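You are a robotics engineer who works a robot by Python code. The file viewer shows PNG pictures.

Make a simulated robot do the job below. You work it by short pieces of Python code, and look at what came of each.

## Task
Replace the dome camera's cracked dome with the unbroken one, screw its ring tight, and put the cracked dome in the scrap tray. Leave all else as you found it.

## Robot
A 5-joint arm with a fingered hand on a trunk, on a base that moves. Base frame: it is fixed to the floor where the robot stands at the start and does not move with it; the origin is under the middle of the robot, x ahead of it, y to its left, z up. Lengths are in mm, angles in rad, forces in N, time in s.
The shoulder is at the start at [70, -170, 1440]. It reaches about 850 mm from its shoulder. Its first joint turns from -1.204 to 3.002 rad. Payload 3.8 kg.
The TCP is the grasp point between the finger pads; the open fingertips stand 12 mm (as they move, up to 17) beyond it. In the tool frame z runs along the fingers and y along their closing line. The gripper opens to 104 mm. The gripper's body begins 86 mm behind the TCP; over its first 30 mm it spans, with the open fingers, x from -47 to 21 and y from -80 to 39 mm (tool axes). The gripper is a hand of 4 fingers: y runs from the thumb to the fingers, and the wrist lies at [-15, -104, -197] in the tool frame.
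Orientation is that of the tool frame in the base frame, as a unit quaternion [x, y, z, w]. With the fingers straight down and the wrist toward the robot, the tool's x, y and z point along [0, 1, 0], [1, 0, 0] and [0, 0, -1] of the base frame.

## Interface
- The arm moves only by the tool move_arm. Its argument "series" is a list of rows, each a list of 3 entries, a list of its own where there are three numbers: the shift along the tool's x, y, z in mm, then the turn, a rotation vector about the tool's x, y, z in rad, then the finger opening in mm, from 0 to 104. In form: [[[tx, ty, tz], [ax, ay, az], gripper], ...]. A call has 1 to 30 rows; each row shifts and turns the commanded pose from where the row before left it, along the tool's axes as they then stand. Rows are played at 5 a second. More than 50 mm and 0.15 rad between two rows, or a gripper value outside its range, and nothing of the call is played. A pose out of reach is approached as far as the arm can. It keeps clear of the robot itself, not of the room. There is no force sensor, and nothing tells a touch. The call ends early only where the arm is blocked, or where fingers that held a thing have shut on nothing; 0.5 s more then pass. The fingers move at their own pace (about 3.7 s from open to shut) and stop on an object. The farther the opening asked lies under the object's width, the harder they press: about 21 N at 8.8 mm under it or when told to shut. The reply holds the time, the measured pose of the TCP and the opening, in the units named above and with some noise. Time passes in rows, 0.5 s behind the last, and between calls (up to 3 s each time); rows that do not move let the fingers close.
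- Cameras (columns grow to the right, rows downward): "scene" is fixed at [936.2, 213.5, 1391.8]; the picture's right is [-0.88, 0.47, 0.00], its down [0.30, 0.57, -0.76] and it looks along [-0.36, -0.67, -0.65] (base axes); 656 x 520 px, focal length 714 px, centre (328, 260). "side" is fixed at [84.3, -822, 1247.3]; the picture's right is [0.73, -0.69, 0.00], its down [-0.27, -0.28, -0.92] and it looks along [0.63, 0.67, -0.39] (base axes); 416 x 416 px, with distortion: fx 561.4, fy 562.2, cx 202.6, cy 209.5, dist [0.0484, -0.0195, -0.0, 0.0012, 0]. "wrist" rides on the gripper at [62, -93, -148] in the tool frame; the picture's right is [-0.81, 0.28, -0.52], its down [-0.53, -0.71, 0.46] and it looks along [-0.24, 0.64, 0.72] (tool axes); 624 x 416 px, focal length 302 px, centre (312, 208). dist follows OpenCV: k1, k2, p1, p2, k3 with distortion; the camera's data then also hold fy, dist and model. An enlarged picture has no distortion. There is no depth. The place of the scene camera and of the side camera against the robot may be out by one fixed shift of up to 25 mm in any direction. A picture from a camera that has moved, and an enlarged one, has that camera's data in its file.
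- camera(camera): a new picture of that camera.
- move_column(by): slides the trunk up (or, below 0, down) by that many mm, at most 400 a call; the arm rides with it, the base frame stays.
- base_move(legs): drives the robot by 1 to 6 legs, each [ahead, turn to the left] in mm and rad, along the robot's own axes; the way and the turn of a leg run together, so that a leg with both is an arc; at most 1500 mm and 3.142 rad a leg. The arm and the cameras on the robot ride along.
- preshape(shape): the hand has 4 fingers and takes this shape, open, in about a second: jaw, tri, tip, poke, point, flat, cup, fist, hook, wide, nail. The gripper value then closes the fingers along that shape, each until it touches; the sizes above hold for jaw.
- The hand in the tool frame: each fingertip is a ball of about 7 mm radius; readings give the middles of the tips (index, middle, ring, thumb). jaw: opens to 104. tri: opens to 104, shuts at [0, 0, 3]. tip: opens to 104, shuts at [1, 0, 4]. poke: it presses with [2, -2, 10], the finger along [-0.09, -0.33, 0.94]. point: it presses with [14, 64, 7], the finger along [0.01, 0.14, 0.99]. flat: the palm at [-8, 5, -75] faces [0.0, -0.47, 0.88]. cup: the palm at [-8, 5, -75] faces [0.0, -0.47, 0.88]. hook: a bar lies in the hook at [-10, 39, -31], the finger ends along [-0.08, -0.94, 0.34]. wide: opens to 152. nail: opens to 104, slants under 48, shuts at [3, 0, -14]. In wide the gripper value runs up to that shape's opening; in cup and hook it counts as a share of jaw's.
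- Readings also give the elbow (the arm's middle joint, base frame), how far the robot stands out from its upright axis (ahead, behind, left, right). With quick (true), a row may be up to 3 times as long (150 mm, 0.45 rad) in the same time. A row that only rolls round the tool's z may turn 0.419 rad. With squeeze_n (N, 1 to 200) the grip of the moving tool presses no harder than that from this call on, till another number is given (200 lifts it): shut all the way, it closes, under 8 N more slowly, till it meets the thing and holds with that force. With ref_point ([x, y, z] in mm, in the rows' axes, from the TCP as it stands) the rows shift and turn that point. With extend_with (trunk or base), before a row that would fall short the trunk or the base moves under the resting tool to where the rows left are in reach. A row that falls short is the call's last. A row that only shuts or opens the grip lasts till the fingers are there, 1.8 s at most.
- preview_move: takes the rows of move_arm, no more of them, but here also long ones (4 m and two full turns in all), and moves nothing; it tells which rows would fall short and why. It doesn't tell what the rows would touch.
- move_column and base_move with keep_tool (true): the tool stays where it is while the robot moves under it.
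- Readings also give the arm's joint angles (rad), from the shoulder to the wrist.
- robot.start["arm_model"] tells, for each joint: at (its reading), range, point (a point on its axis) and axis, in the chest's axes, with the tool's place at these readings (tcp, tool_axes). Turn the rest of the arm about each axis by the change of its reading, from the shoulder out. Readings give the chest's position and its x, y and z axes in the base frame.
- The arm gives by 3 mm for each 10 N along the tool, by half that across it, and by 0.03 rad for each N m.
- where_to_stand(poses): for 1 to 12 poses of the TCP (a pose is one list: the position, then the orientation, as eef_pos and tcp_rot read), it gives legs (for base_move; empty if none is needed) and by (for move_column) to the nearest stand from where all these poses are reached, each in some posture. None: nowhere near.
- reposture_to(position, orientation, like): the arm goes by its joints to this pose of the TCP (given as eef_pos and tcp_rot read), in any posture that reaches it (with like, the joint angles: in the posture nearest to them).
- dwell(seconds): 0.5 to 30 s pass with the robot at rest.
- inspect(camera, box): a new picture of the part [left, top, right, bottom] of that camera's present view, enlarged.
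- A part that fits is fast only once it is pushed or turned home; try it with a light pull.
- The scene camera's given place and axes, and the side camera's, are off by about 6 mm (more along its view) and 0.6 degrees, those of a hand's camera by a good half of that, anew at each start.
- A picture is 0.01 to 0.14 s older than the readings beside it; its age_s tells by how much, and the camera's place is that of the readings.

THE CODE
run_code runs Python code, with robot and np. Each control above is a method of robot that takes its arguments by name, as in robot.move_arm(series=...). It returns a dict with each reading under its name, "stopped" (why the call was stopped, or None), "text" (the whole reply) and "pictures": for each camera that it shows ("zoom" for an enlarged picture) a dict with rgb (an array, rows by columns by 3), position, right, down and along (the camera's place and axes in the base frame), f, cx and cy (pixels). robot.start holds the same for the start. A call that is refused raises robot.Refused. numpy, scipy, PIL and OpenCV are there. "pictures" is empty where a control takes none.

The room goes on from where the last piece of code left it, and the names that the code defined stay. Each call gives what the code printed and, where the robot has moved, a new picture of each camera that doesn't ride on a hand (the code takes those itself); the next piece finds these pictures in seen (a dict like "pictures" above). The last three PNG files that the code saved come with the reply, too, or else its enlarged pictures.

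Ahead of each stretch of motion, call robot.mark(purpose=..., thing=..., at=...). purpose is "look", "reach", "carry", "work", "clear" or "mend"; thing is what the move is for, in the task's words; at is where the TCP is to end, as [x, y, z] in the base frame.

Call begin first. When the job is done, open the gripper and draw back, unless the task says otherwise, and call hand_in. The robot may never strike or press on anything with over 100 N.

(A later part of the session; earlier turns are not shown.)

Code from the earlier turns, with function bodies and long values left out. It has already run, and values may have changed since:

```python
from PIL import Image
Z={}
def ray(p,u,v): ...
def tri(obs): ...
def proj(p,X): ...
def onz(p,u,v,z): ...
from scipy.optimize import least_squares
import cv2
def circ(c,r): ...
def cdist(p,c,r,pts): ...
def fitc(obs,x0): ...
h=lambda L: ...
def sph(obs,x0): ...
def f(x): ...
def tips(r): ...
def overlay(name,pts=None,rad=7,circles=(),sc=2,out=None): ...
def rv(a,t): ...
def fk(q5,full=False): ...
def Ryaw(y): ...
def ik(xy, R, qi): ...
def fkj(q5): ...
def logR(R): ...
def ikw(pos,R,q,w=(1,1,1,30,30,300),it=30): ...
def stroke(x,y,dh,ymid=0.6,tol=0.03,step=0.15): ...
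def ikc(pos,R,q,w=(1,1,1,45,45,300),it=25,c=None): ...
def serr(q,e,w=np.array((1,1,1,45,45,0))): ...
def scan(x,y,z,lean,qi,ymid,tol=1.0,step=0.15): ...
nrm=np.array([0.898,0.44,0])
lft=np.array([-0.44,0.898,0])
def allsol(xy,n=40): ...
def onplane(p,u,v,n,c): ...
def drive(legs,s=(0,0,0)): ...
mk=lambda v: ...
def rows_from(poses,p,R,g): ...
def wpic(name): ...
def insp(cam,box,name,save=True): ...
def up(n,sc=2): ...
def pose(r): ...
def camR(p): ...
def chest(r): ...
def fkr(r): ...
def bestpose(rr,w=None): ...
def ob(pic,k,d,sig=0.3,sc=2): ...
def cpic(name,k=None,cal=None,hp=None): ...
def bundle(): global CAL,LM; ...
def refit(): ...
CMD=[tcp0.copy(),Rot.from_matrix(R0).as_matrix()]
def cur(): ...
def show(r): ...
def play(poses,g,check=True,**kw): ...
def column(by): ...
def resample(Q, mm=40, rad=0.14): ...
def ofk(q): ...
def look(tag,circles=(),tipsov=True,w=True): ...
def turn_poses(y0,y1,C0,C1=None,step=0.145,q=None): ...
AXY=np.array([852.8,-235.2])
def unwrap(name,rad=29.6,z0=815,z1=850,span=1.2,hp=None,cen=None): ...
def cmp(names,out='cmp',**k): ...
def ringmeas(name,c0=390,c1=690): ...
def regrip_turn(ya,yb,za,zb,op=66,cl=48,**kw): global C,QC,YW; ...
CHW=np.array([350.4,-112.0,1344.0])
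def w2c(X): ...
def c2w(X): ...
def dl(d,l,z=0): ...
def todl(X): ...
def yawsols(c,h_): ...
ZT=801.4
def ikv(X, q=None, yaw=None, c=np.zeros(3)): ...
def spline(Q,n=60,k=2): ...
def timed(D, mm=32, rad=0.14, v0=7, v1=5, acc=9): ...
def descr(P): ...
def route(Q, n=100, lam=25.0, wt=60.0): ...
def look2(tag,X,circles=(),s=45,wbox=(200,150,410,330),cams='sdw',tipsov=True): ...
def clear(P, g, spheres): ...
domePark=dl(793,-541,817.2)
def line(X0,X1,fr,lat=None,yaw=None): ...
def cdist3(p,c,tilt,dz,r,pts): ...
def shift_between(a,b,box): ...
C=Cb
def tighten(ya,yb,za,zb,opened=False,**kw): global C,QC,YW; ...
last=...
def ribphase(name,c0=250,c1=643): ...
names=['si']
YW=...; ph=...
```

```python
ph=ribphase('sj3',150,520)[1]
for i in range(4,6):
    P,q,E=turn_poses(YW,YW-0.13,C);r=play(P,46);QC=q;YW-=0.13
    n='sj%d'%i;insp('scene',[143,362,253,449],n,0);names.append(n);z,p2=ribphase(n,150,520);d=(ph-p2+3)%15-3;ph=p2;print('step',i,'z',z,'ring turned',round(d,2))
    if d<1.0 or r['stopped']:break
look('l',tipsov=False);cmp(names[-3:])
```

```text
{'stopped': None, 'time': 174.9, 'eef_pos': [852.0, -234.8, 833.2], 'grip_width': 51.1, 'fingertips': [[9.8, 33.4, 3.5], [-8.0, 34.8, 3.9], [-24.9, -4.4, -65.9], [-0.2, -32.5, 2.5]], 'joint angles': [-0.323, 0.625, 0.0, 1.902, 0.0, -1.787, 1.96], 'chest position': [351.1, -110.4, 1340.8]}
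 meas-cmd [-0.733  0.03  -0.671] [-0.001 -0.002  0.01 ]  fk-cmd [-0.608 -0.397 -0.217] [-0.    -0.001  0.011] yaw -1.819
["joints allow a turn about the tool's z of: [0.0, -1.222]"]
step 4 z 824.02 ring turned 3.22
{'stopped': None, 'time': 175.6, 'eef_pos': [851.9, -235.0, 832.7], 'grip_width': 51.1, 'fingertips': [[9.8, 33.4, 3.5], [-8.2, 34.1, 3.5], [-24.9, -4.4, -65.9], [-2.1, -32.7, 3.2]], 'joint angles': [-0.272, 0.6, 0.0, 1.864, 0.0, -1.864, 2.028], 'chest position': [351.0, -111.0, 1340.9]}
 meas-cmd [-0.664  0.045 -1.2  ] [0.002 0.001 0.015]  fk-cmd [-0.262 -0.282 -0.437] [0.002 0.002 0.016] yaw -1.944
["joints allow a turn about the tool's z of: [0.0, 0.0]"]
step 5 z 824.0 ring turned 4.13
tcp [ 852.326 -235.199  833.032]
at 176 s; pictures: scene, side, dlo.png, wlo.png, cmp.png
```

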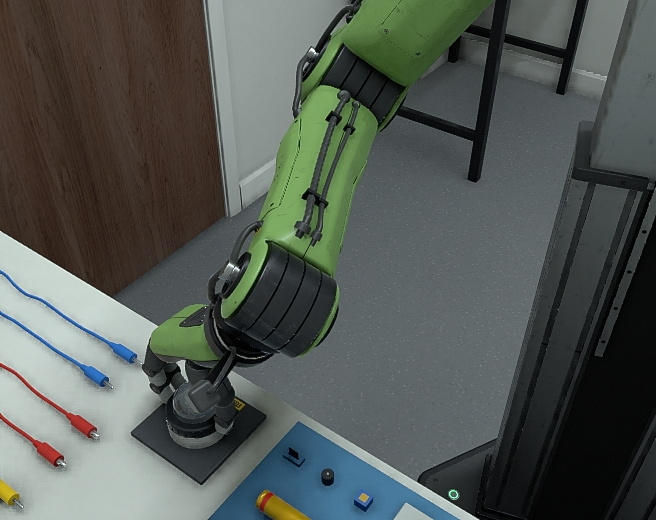

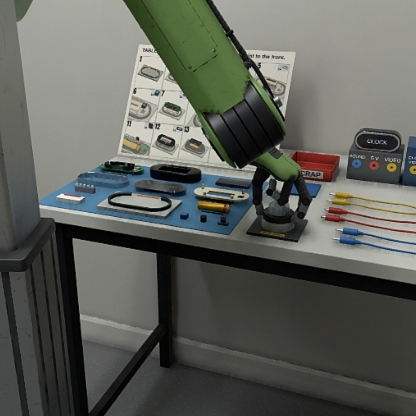

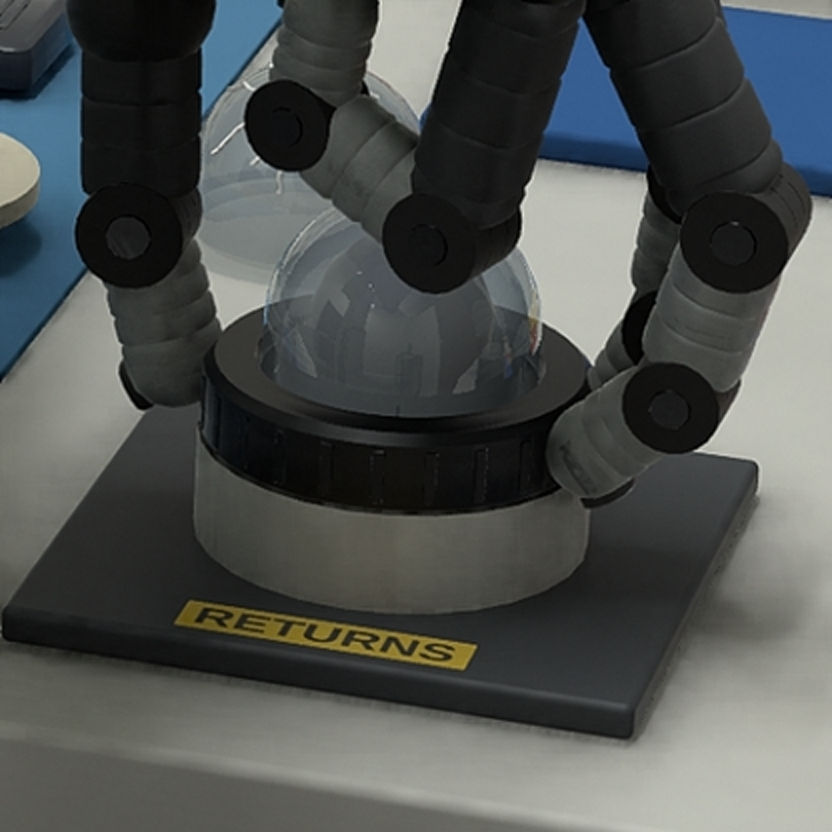

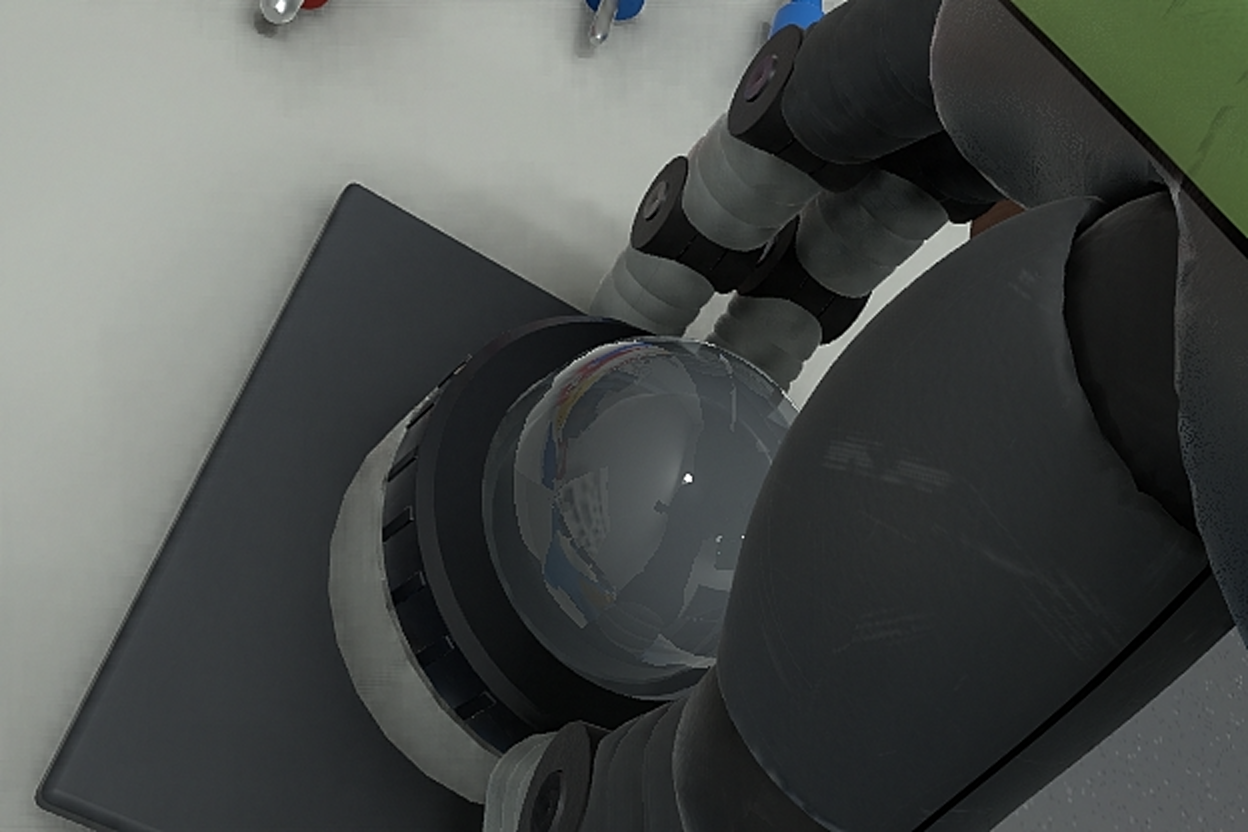

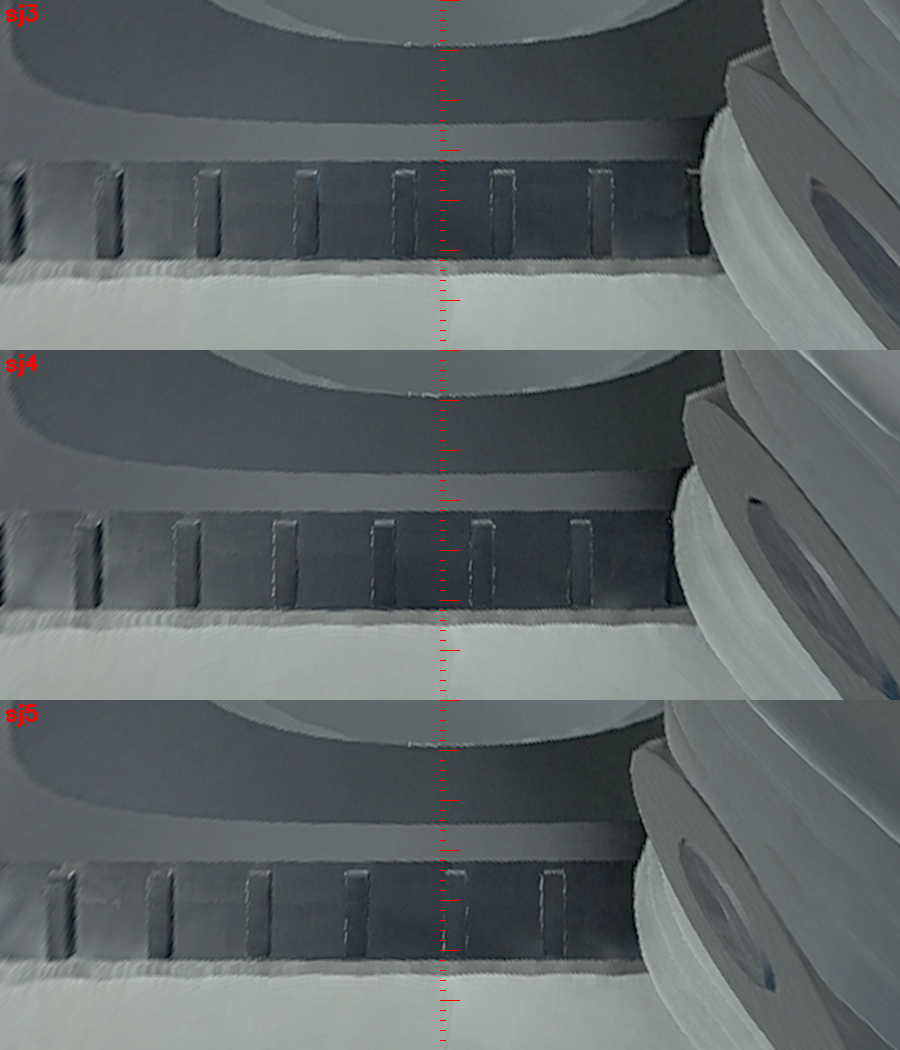

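```python
robot.mark(purpose='clear',thing="the dome camera's ring",at=[852.8,-235.2,833.5])
r=play([tuple(CMD)],68)
insp('scene',[143,362,253,449],'sm',0);print(ribphase('sm',150,520),ribphase('sj5',150,520),ribphase('sA',150,520))
# parked dome, tray
pts=h([(590,68),(562,85),(547,130),(562,185),(595,224),(628,245)])
s=least_squares(lambda x:cdist(cpic('wY',hp=Z['wY']['hp']),[x[0],x[1],ZT+1],25.4,pts),domePark[:2]);print(s.x,np.abs(s.fun).max(),domePark)
pts=h([(5,497),(70,520),(140,526),(220,510),(290,462),(330,400),(340,340)])
s2_=least_squares(lambda x:cdist(cpic('wW',hp=Z['wW']['hp']),[x[0],x[1],ZT+1],25.4,pts),domePark[:2]);print(s2_.x,np.abs(s2_.fun).max())
print('tray floor corner',todl(tri([(cpic('w4',1),*h([758,124])),(cpic('d3'),*h([343,120]))])[0]))
print('rim FR',todl(tri([(cpic('wSp',hp=Z['wS']['hp']),*h([1045,150])),(cpic('d4'),301,223)])[0]))
print([todl(onz(cpic('d4'),u,v,834)).round() for u,v in [(51,194),(301,223),(338,148),(107,124)]])
oldG=np.r_[(s.x+s2_.x)/2+[0.8,-0.5],817.2]
X0=c2w(CMD[0]);print(X0)
qu,e=ikc(w2c(X0+[0,0,34]+nrm*2),Ryaw(-1.7),QC,w=(1,1,1,60,60,20),c=np.zeros(3));print(qu,e)
qu2=ikv(X0+[0,0,48]+nrm*45,[-0.1,0.6,1.9,-1.7,1.6],yaw=-1.6)
qk=ikv(oldG);qk1=ikv(oldG+[0,0,22],qk);qk2=ikv(oldG+[0,0,60],qk1)
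D=route([QC,qu,qu2,qk2,qk1,qk],lam=60);P=timed(D);descr(P)
g=np.r_[[68]*4,np.linspace(66,56,3),[56]*(len(P)-7)]
def clear(P,g,spheres):
    m=[]
    for (p,R),gg in zip(P,np.broadcast_to(g,len(P))):
        y=gg/2+8;T=[c2w(p+R@np.array(t)) for t in ([9,y,4],[-9,y,4],[0,-y,3],[-27,22,-30],[-26,-5,-37],[-26,8,-34])]
        m.append(round(min(np.linalg.norm(t-c)-rr-8 for t in T for c,rr in spheres),1))
    return m
print(np.array(clear(P,g,[(np.r_[oldG[:2],812.8],20.6),(np.r_[AXY,841.4],20.6)])))
print(robot.preview_move(series=rows_from(P,*CMD,g))['text'])
```

```text
{'stopped': None, 'time': 176.9, 'eef_pos': [850.5, -234.5, 832.8], 'grip_width': 68.8, 'fingertips': [[8.9, 40.9, 3.5], [-9.0, 40.5, 4.7], [-25.6, -6.7, -55.8], [-0.2, -42.2, 2.5]], 'joint angles': [-0.269, 0.597, 0.0, 1.861, 0.0, -1.871, 2.039], 'chest position': [347.8, -110.7, 1340.6]}
 meas-cmd [ 0.332 -0.923 -1.152] [0.    0.003 0.001]  fk-cmd [-0.86   0.12  -0.819] [0.001 0.001 0.001] yaw -1.959
["joints allow a turn about the tool's z of: [0.0, 0.0]"]
(824.08, 10.25) (824.0, 9.75) (824.13, 1.8)
[ 948.072 -138.82 ] 0.47186945498050653 [ 950.154 -136.898  817.2  ]
[ 949.474 -137.427] 1.2373657836832628
tray floor corner [1052.656 -540.09   810.154]
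rim FR [ 952.203 -642.054  829.185]
[array([ 941., -534.,  834.]), array([ 940., -644.,  834.]), array([1055., -643.,  834.]), array([1055., -535.,  834.])]
[ 852.058 -235.197  833.887]
[-0.366  0.691  2.03  -1.822  1.9  ] [-0.094 -0.227  0.162  0.034 -0.003 -0.004]
ikv residual [ 892.468 -215.397  881.887] [-173.574  -26.194  -23.395    0.214    0.482    0.07 ]
[ 663.6 -585.6  841.8] yaw -1.91 tilt 0.012
[ 676.7 -581.1  856.5] yaw -1.88 tilt 0.048
[ 701.3 -572.3  869. ] yaw -1.95 tilt 0.124
[ 725.9 -563.4  876.7] yaw -2.07 tilt 0.199
[ 748.  -555.2  881.9] yaw -2.18 tilt 0.262
[ 769.1 -547.2  886. ] yaw -2.3 tilt 0.318
[ 792.4 -538.3  890.3] yaw -2.42 tilt 0.371
[ 821.4 -527.4  895.1] yaw -2.5 tilt 0.419
[ 837.7 -522.1  896.2] yaw -2.4 tilt 0.416
[ 837.8 -522.8  894.8] yaw -2.26 tilt 0.392
[ 834.7 -524.4  893.1] yaw -2.13 tilt 0.361
[ 830.2 -526.6  891.3] yaw -2.0 tilt 0.327
[ 824.8 -529.   889.2] yaw -1.88 tilt 0.288
[ 819.4 -531.3  887. ] yaw -1.75 tilt 0.246
[ 813.9 -533.6  884.4] yaw -1.62 tilt 0.2
[ 808.3 -535.9  881.2] yaw -1.49 tilt 0.151
[ 802.7 -538.1  877.3] yaw -1.37 tilt 0.101
[ 797.6 -540.1  872.4] yaw -1.25 tilt 0.053
[ 793.5 -541.7  866. ] yaw -1.15 tilt 0.015
[ 791.8 -542.3  852.2] yaw -1.06 tilt 0.002
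[ 791.8 -542.3  836.1] yaw -1.0 tilt 0.001
[ 791.7 -542.3  824.4] yaw -0.96 tilt 0.001
[ 791.7 -542.3  817.2] yaw -0.94 tilt 0.0
[13.4  9.9 15.4 28.7 44.2 53.5 42.3 38.2 42.6 43.6 43.9 44.  44.1 44.1
 43.7 42.7 40.8 37.6 32.9 22.6 12.7  8.4  7.4]
every row is in reach
fingertips at the last pose, as now bent (base frame): [[989.0, -137.0, 813.0], [986.0, -155.0, 813.0], [936.0, -162.0, 873.0], [906.0, -131.0, 814.0]]
at 177 s; pictures: scene, side, 356_zoom.png
```

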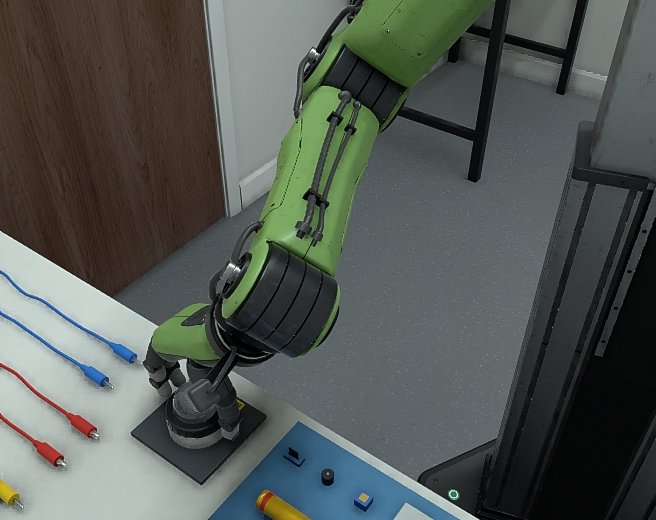

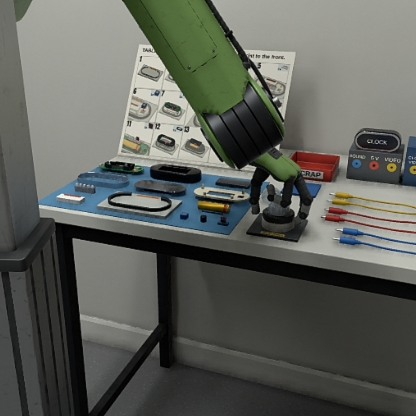

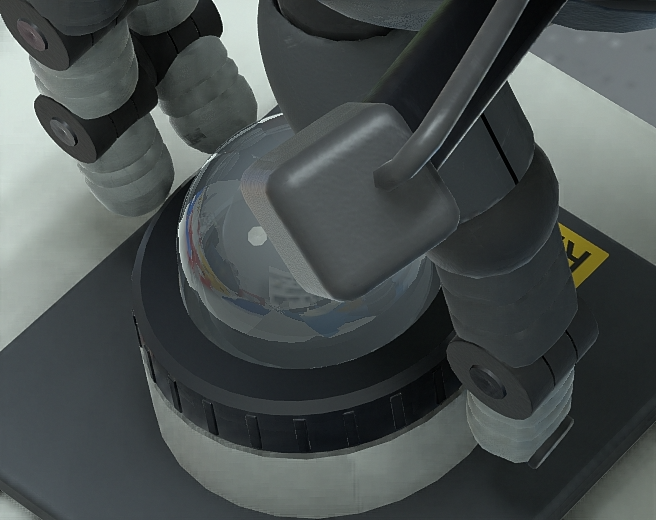

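```python
def edges(name,c0=150,c1=540):
    pr=unwrap(name).astype(float).mean(2)[:,c0:c1].mean(1);d=np.gradient(pr);o=[]
    for a,b_,sg in ((152,168,-1),(251,265,1),(267,283,1)):
        w=np.clip(sg*d[a:b_],0,None)**2;o.append(850-0.1*(w@np.arange(a,b_))/w.sum())
    return np.array(o)
for n in ('s2','sA','si','sj0','sj1','sj2','sj3','sj4','sj5','sm'):print(n,edges(n))
qu2,e=ikc(w2c(X0+[0,0,46]+nrm*40+lft*8),Ryaw(-1.6),qu,w=(1,1,1,60,60,40),c=np.zeros(3));print(qu2,e)
D=route([QC,qu,qu2,qk2,qk1,qk],lam=60);P=timed(D);descr(P)
g=np.r_[[68]*4,np.linspace(64,56,2),[56]*(len(P)-6)]
print(np.array(clear(P,g,[(np.r_[oldG[:2],812.8],20.6),(np.r_[AXY,841.4],20.6)])))
print(robot.preview_move(series=rows_from(P,*CMD,g))['text'])
```

```text
s2 [834.044 824.13  822.545]
sA [834.046 824.133 822.537]
si [834.048 824.139 822.534]
sj0 [834.017 824.108 822.537]
sj1 [833.991 824.087 822.533]
sj2 [833.961 824.051 822.538]
sj3 [833.94  824.04  822.539]
sj4 [833.922 824.027 822.532]
sj5 [833.907 824.007 822.531]
sm [833.994 824.093 822.533]
[-0.262  0.684  1.988 -1.805  1.76 ] [-0.085 -0.169  0.117  0.026 -0.003  0.003]
[ 662.2 -586.1  840.2] yaw -1.91 tilt 0.01
[ 664.2 -585.7  850.9] yaw -1.83 tilt 0.017
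[ 671.3 -584.3  865.9] yaw -1.71 tilt 0.027
[ 696.6 -578.2  876.7] yaw -1.61 tilt 0.024
[ 725.3 -568.4  878.6] yaw -1.48 tilt 0.009
[ 752.3 -558.   878.2] yaw -1.35 tilt 0.003
[ 774.3 -549.3  874.9] yaw -1.23 tilt 0.004
[ 788.9 -543.5  866.7] yaw -1.13 tilt 0.002
[ 791.8 -542.3  849.9] yaw -1.05 tilt 0.002
[ 791.8 -542.3  834.9] yaw -1.0 tilt 0.001
[ 791.7 -542.3  824. ] yaw -0.96 tilt 0.001
[ 791.7 -542.3  817.2] yaw -0.94 tilt 0.0
[14.  13.9 18.1 31.4 51.7 47.2 37.9 32.5 21.  12.1  8.3  7.4]
every row is in reach
fingertips at the last pose, as now bent (base frame): [[989.0, -137.0, 813.0], [986.0, -155.0, 813.0], [936.0, -162.0, 873.0], [906.0, -131.0, 814.0]]
at 177 s; pictures: scene, side
```

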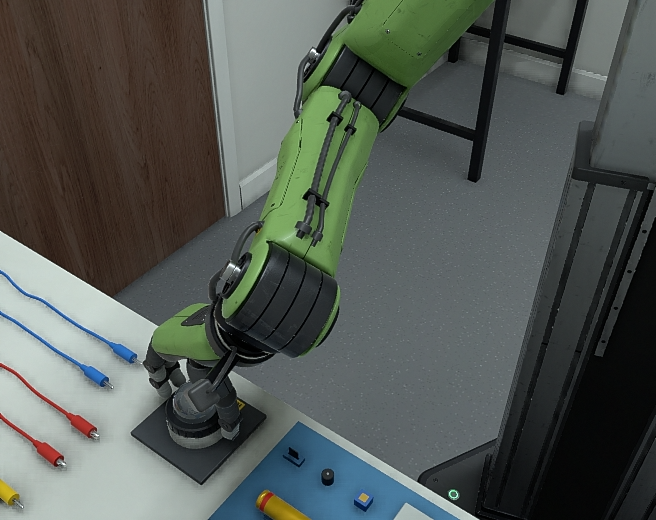

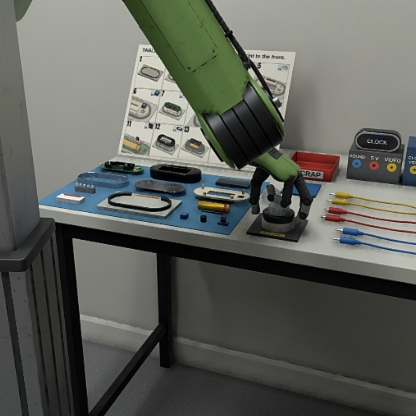

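```python
robot.mark(purpose='reach',thing="the cracked dome",at=[float(v) for v in oldG])
r=play(P,g,squeeze_n=8);QC=qk
hp=look2('n',oldG,s=70,cams='dw')
overlay(cpic('wn',hp=hp),[hp[0]+[0,0,-4]],rad=20.6,circles=[(np.r_[hp[0][:2],ZT+1.5],25.3)],out='wno')
wpic('wn2');
```

```text
{'stopped': None, 'time': 179.8, 'eef_pos': [947.2, -138.9, 814.9], 'grip_width': 55.3, 'fingertips': [[9.3, 34.5, 4.6], [-9.1, 35.1, 4.0], [-25.0, -7.4, -54.3], [-0.3, -35.9, 2.9]], 'joint angles': [-0.133, 0.572, 0.0, 1.662, 0.0, -1.187, 1.115], 'chest position': [347.9, -110.6, 1340.6]}
 meas-cmd [-1.026 -1.092 -2.325] [ 0.004  0.004 -0.001]  fk-cmd [-0.543  1.425 -2.163] [ 0.004  0.003 -0.001] yaw -0.937
["joints allow a turn about the tool's z of: [0.0, 0.0]"]
tcp [ 947.388 -137.964  815.044] [ 790.05  -540.742  815.044]
at 180 s; pictures: scene, side, dno.png, wno.png, wn2.png
```

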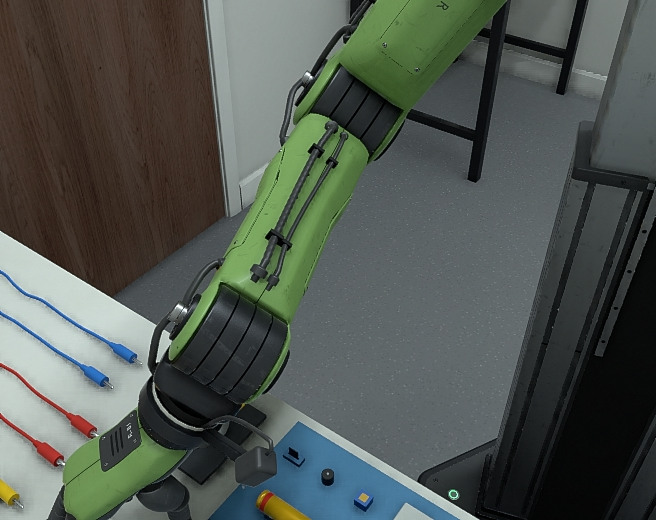

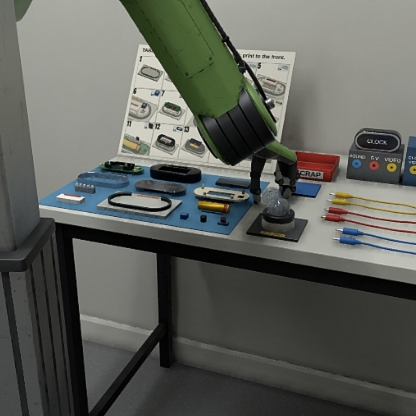

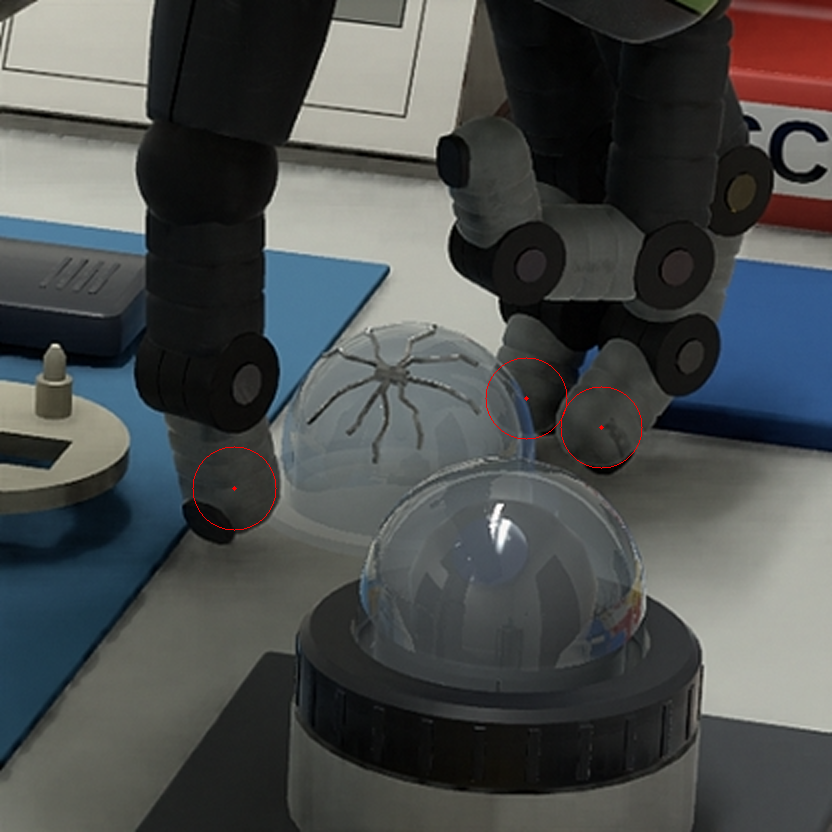

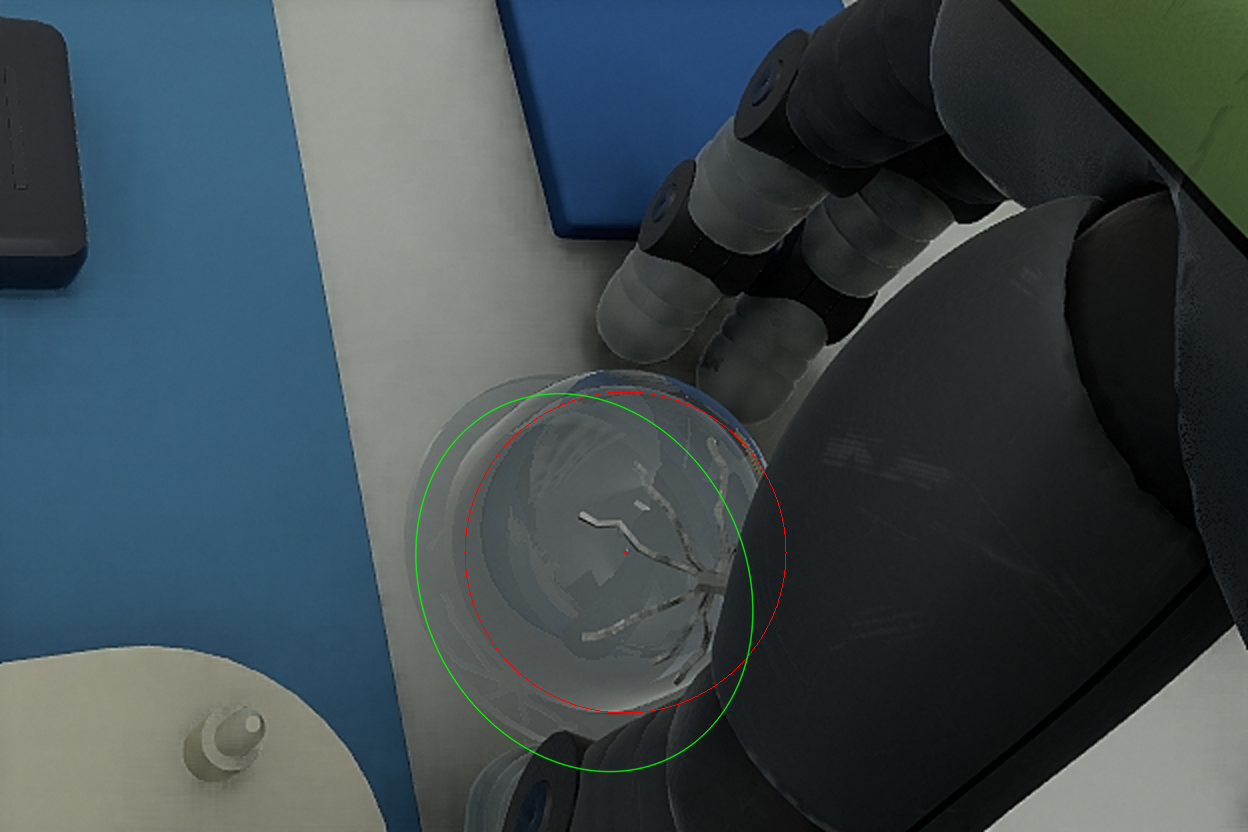

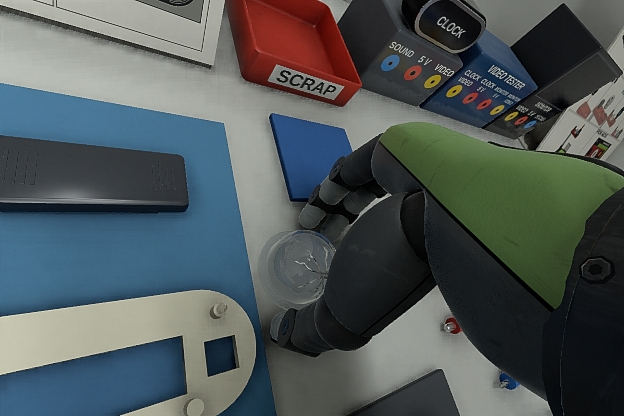

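```python
insp('wrist',[205,0,385,120],'wTr',0);pw=cpic('wTr',hp=hp)
def box_overlay(p,d0,d1,l0,l1,zs,out,sc=2):
    im=cv2.resize(p['rgb'],None,fx=sc,fy=sc,interpolation=cv2.INTER_CUBIC).copy()
    for z in zs:
        U=(proj(p,np.array([dl(d0,l0,z),dl(d0,l1,z),dl(d1,l1,z),dl(d1,l0,z)]))+0.5)*sc-0.5
        cv2.polylines(im,[(U*16).astype(np.int32)],True,(0,255,0),1,cv2.LINE_AA,4)
    Image.fromarray(im).save(out+'.png')
for p,n in ((pw,'t1'),(cpic('d4'),'t2'),(cpic('w4',1),'t3')): box_overlay(p,948,1066,-531,-645,(ZT,830),n)
```

```text
at 180 s; pictures: t1.png, t2.png, t3.png
```

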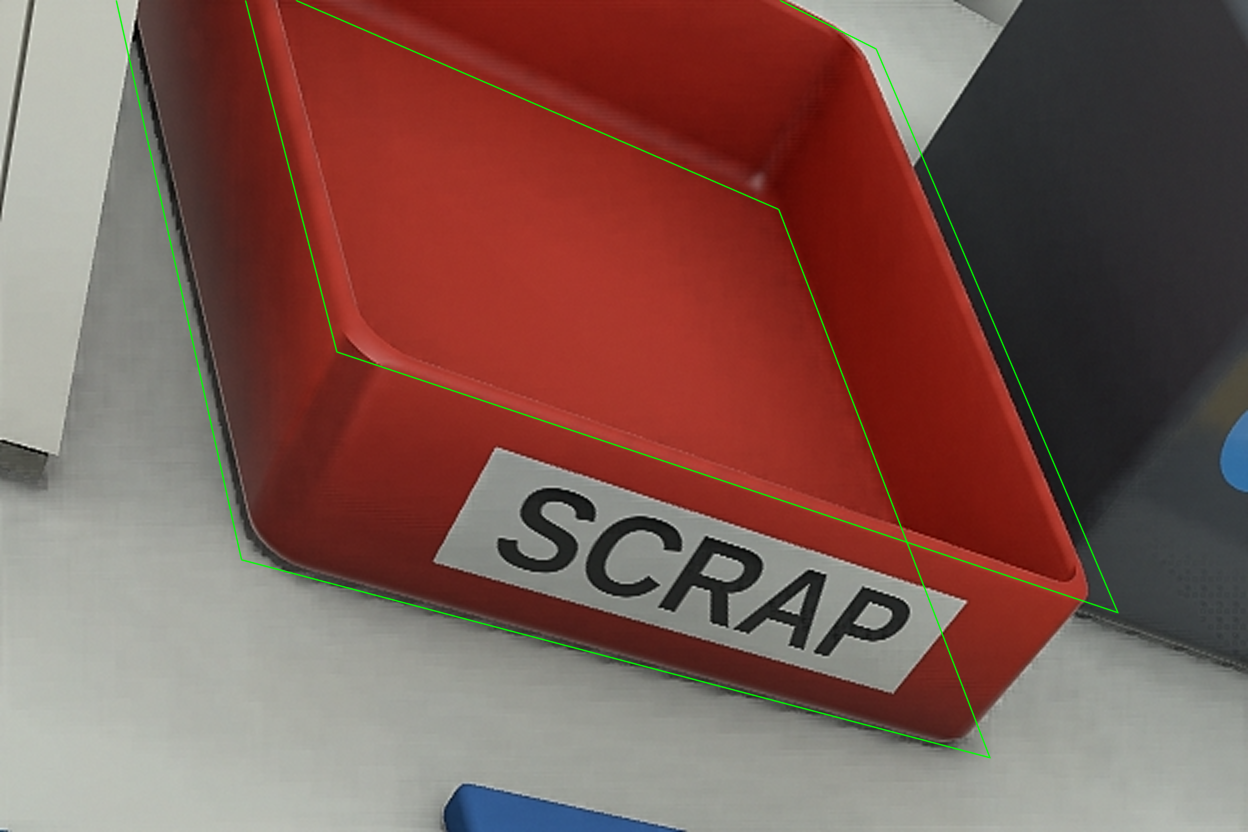

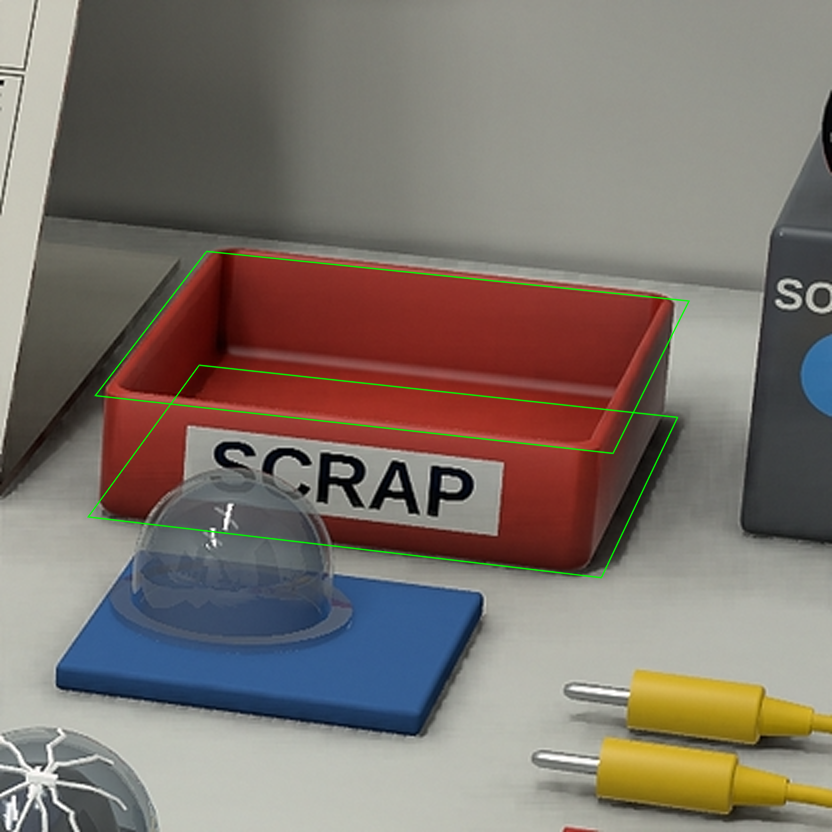

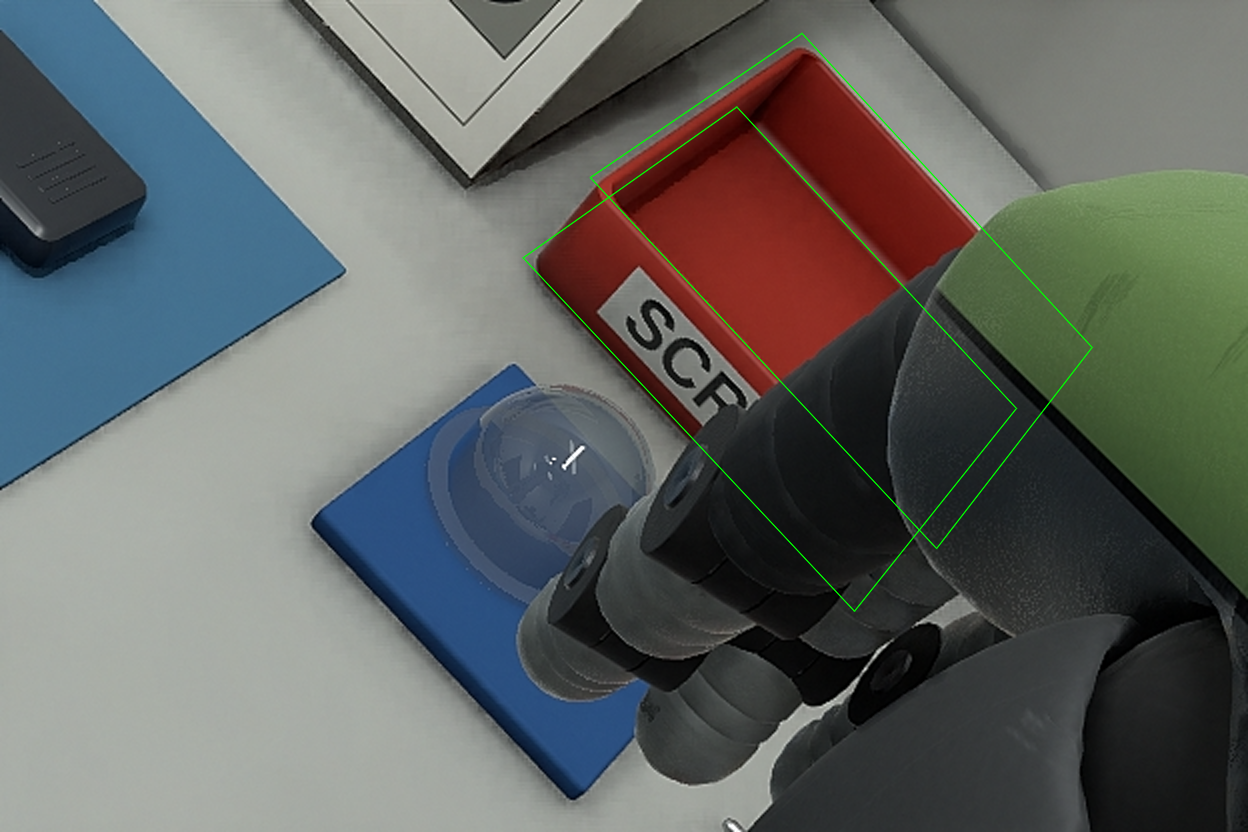

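```python
print('floor',[onplane(cpic('d4'),*h([u,v]),nrm,1061.5)[2] for u,v in [(300,358),(400,368),(560,385)]],[onplane(pw,*h([u,v]),nrm,1061.5)[2] for u,v in [(560,100),(758,183)]])
oldG=oldG+(2.3*hp[1][:,1]+0.6*hp[1][:,0])*[1,1,0]+[0,0,1.3];qk=ikv(oldG,qk)
r=play([ofk(qk),ofk(qk)],[50,30],squeeze_n=8);QC=qk
assert 32<r['grip_width']<40
zgrip=bestpose(r)[0][2];print('grip z',zgrip)
trayP=dl(1003.5,-585,868)
qk1=ikv(oldG+[0,0,24],qk);qk2=ikv(oldG+[0,0,52]+nrm*25,qk1);qt1=ikv(dl(930,-570,874));qt=ikv(trayP,qt1);print(qt)
D=route([QC,qk1,qk2,qt1,qt],lam=60);P=timed(D,v0=5);descr(P)
robot.mark(purpose='carry',thing="the cracked dome",at=[float(trayP[0]),float(trayP[1]),820.])
r=play(P,30);QC=qt
hp=look2('o',dl(1003,-585,840),s=95,cams='dw',wbox=(160,130,430,370))
```

```text
floor [np.float64(807.2810997040335), np.float64(807.4834507627429), np.float64(807.557363073555)] [np.float64(805.6663459955103), np.float64(806.197117000628)]
{'stopped': None, 'time': 181.5, 'eef_pos': [950.8, -138.3, 816.6], 'grip_width': 35.9, 'fingertips': [[8.9, 26.7, 3.8], [-9.1, 25.1, 2.7], [-25.1, -6.9, -61.6], [-0.5, -24.1, 3.3]], 'joint angles': [-0.126, 0.576, 0.0, 1.66, 0.0, -1.197, 1.121], 'chest position': [347.7, -110.6, 1340.6]}
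 meas-cmd [ 0.258 -1.723 -1.996] [ 0.004  0.004 -0.002]  fk-cmd [-0.918  0.141 -1.083] [ 0.001  0.003 -0.003] yaw -0.947
["joints allow a turn about the tool's z of: [0.0, 0.0]"]
grip z 817.0568324693345
[ 0.711  0.518  0.621 -0.87   0.674]
[ 794.5 -543.2  828. ] yaw -0.98 tilt 0.001
[ 799.4 -543.2  845.8] yaw -1.04 tilt 0.001
[ 818.7 -544.5  864. ] yaw -1.09 tilt 0.003
[ 849.3 -550.7  870.2] yaw -1.1 tilt 0.006
[ 880.4 -558.   871.9] yaw -1.09 tilt 0.007
[ 911.5 -565.3  871.9] yaw -1.07 tilt 0.009
[ 940.5 -571.8  870.9] yaw -1.03 tilt 0.015
[ 963.1 -576.7  869.8] yaw -1.0 tilt 0.02
[ 979.3 -580.1  868.9] yaw -0.98 tilt 0.019
[ 990.8 -582.5  868.4] yaw -0.96 tilt 0.014
[ 998.6 -584.1  868.1] yaw -0.94 tilt 0.007
[1003.5 -585.   868. ] yaw -0.92 tilt 0.0
{'stopped': None, 'time': 184.3, 'eef_pos': [1158.0, -84.4, 867.5], 'grip_width': 34.1, 'fingertips': [[9.1, 25.4, 4.4], [-8.8, 23.5, 4.7], [-25.6, -4.0, -64.9], [-0.5, -24.1, 3.3]], 'joint angles': [0.719, 0.518, 0.0, 0.602, 0.0, -0.862, 0.672], 'chest position': [348.0, -110.6, 1340.6]}
 meas-cmd [ 0.011 -2.533 -0.44 ] [ 0.002  0.002 -0.001]  fk-cmd [-0.53  -0.786 -1.578] [ 0.003  0.003 -0.002] yaw -0.926
["joints allow a turn about the tool's z of: [0.0, 0.0]"]
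tcp [1157.729  -83.88   866.525] [1002.733 -584.725  866.525]
at 184 s; pictures: scene, side, doo.png, woo.png
```

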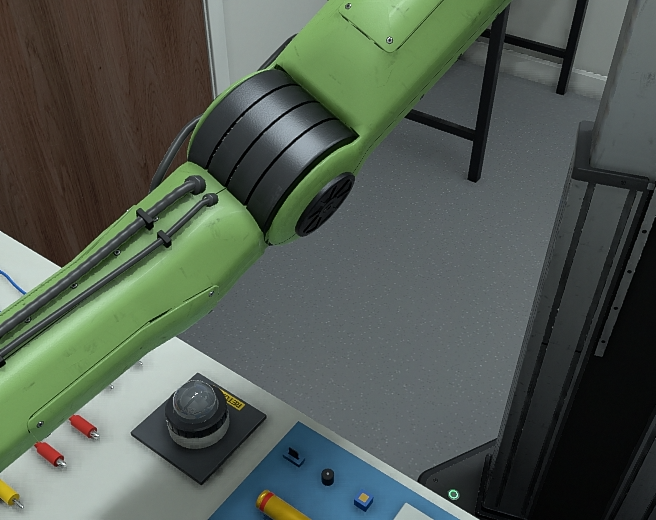

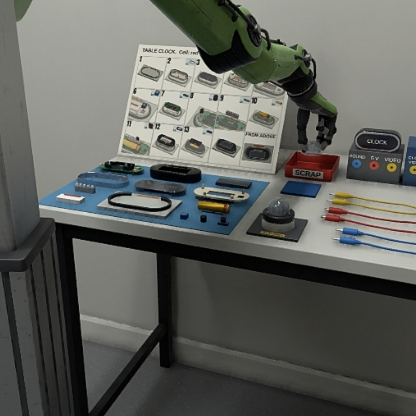

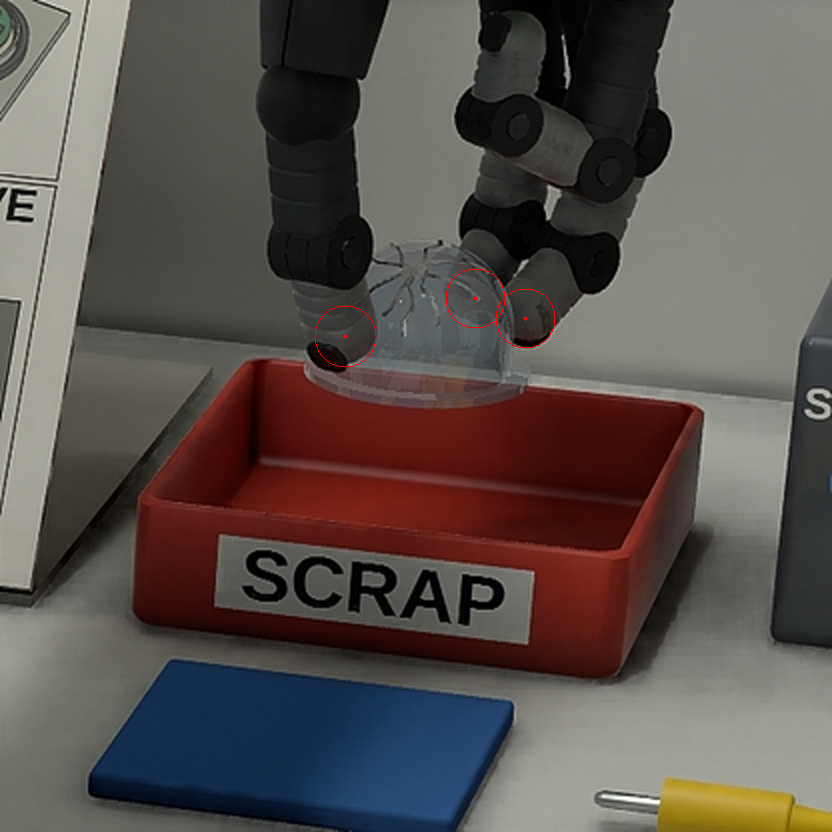

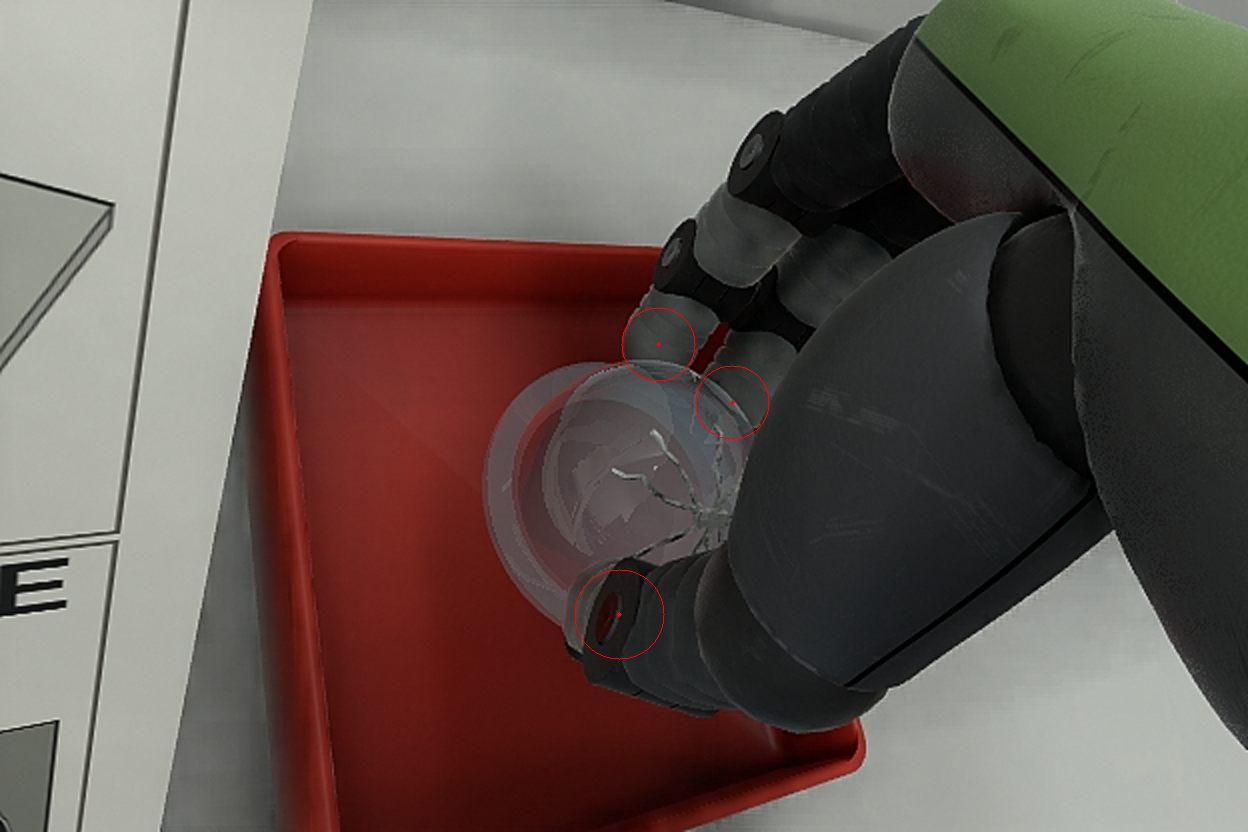

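```python
pw=cpic('wo',hp=hp);cs=[todl(onz(pw,*h([u,v]),830.5)) for u,v in [(450,237),(300,600),(750,810),(862,730)]];print(np.array(cs))
assert abs(cs[0][0]-1066)<5 and abs(cs[2][0]-949)<5
r=column(-46);CHW[2]-=46
hp=look2('p',dl(1003,-585,835),s=80,cams='dw',wbox=(160,130,430,370))
```

```text
[[1067.26  -570.092  830.5  ]
 [ 998.64  -532.52   830.5  ]
 [ 947.776 -608.483  830.5  ]
 [ 954.758 -640.413  830.5  ]]
{'stopped': None, 'time': 185.5, 'eef_pos': [1158.2, -84.1, 822.0], 'grip_width': 34.5, 'fingertips': [[9.1, 25.4, 4.4], [-8.8, 23.5, 4.7], [-25.6, -4.0, -64.9], [-0.5, -24.1, 3.3]], 'joint angles': [0.717, 0.518, 0.0, 0.607, 0.0, -0.864, 0.674], 'chest position': [349.1, -111.1, 1295.6]}
 meas-cmd [-0.152 -1.278 -1.079] [ 0.002  0.002 -0.001]  fk-cmd [-0.259 -0.534 -1.097] [ 0.003  0.001 -0.003] yaw -0.927
tcp [1158.152  -83.429  821.878] [1003.311 -584.506  821.878]
at 185 s; pictures: scene, side, dpo.png, wpo.png
```

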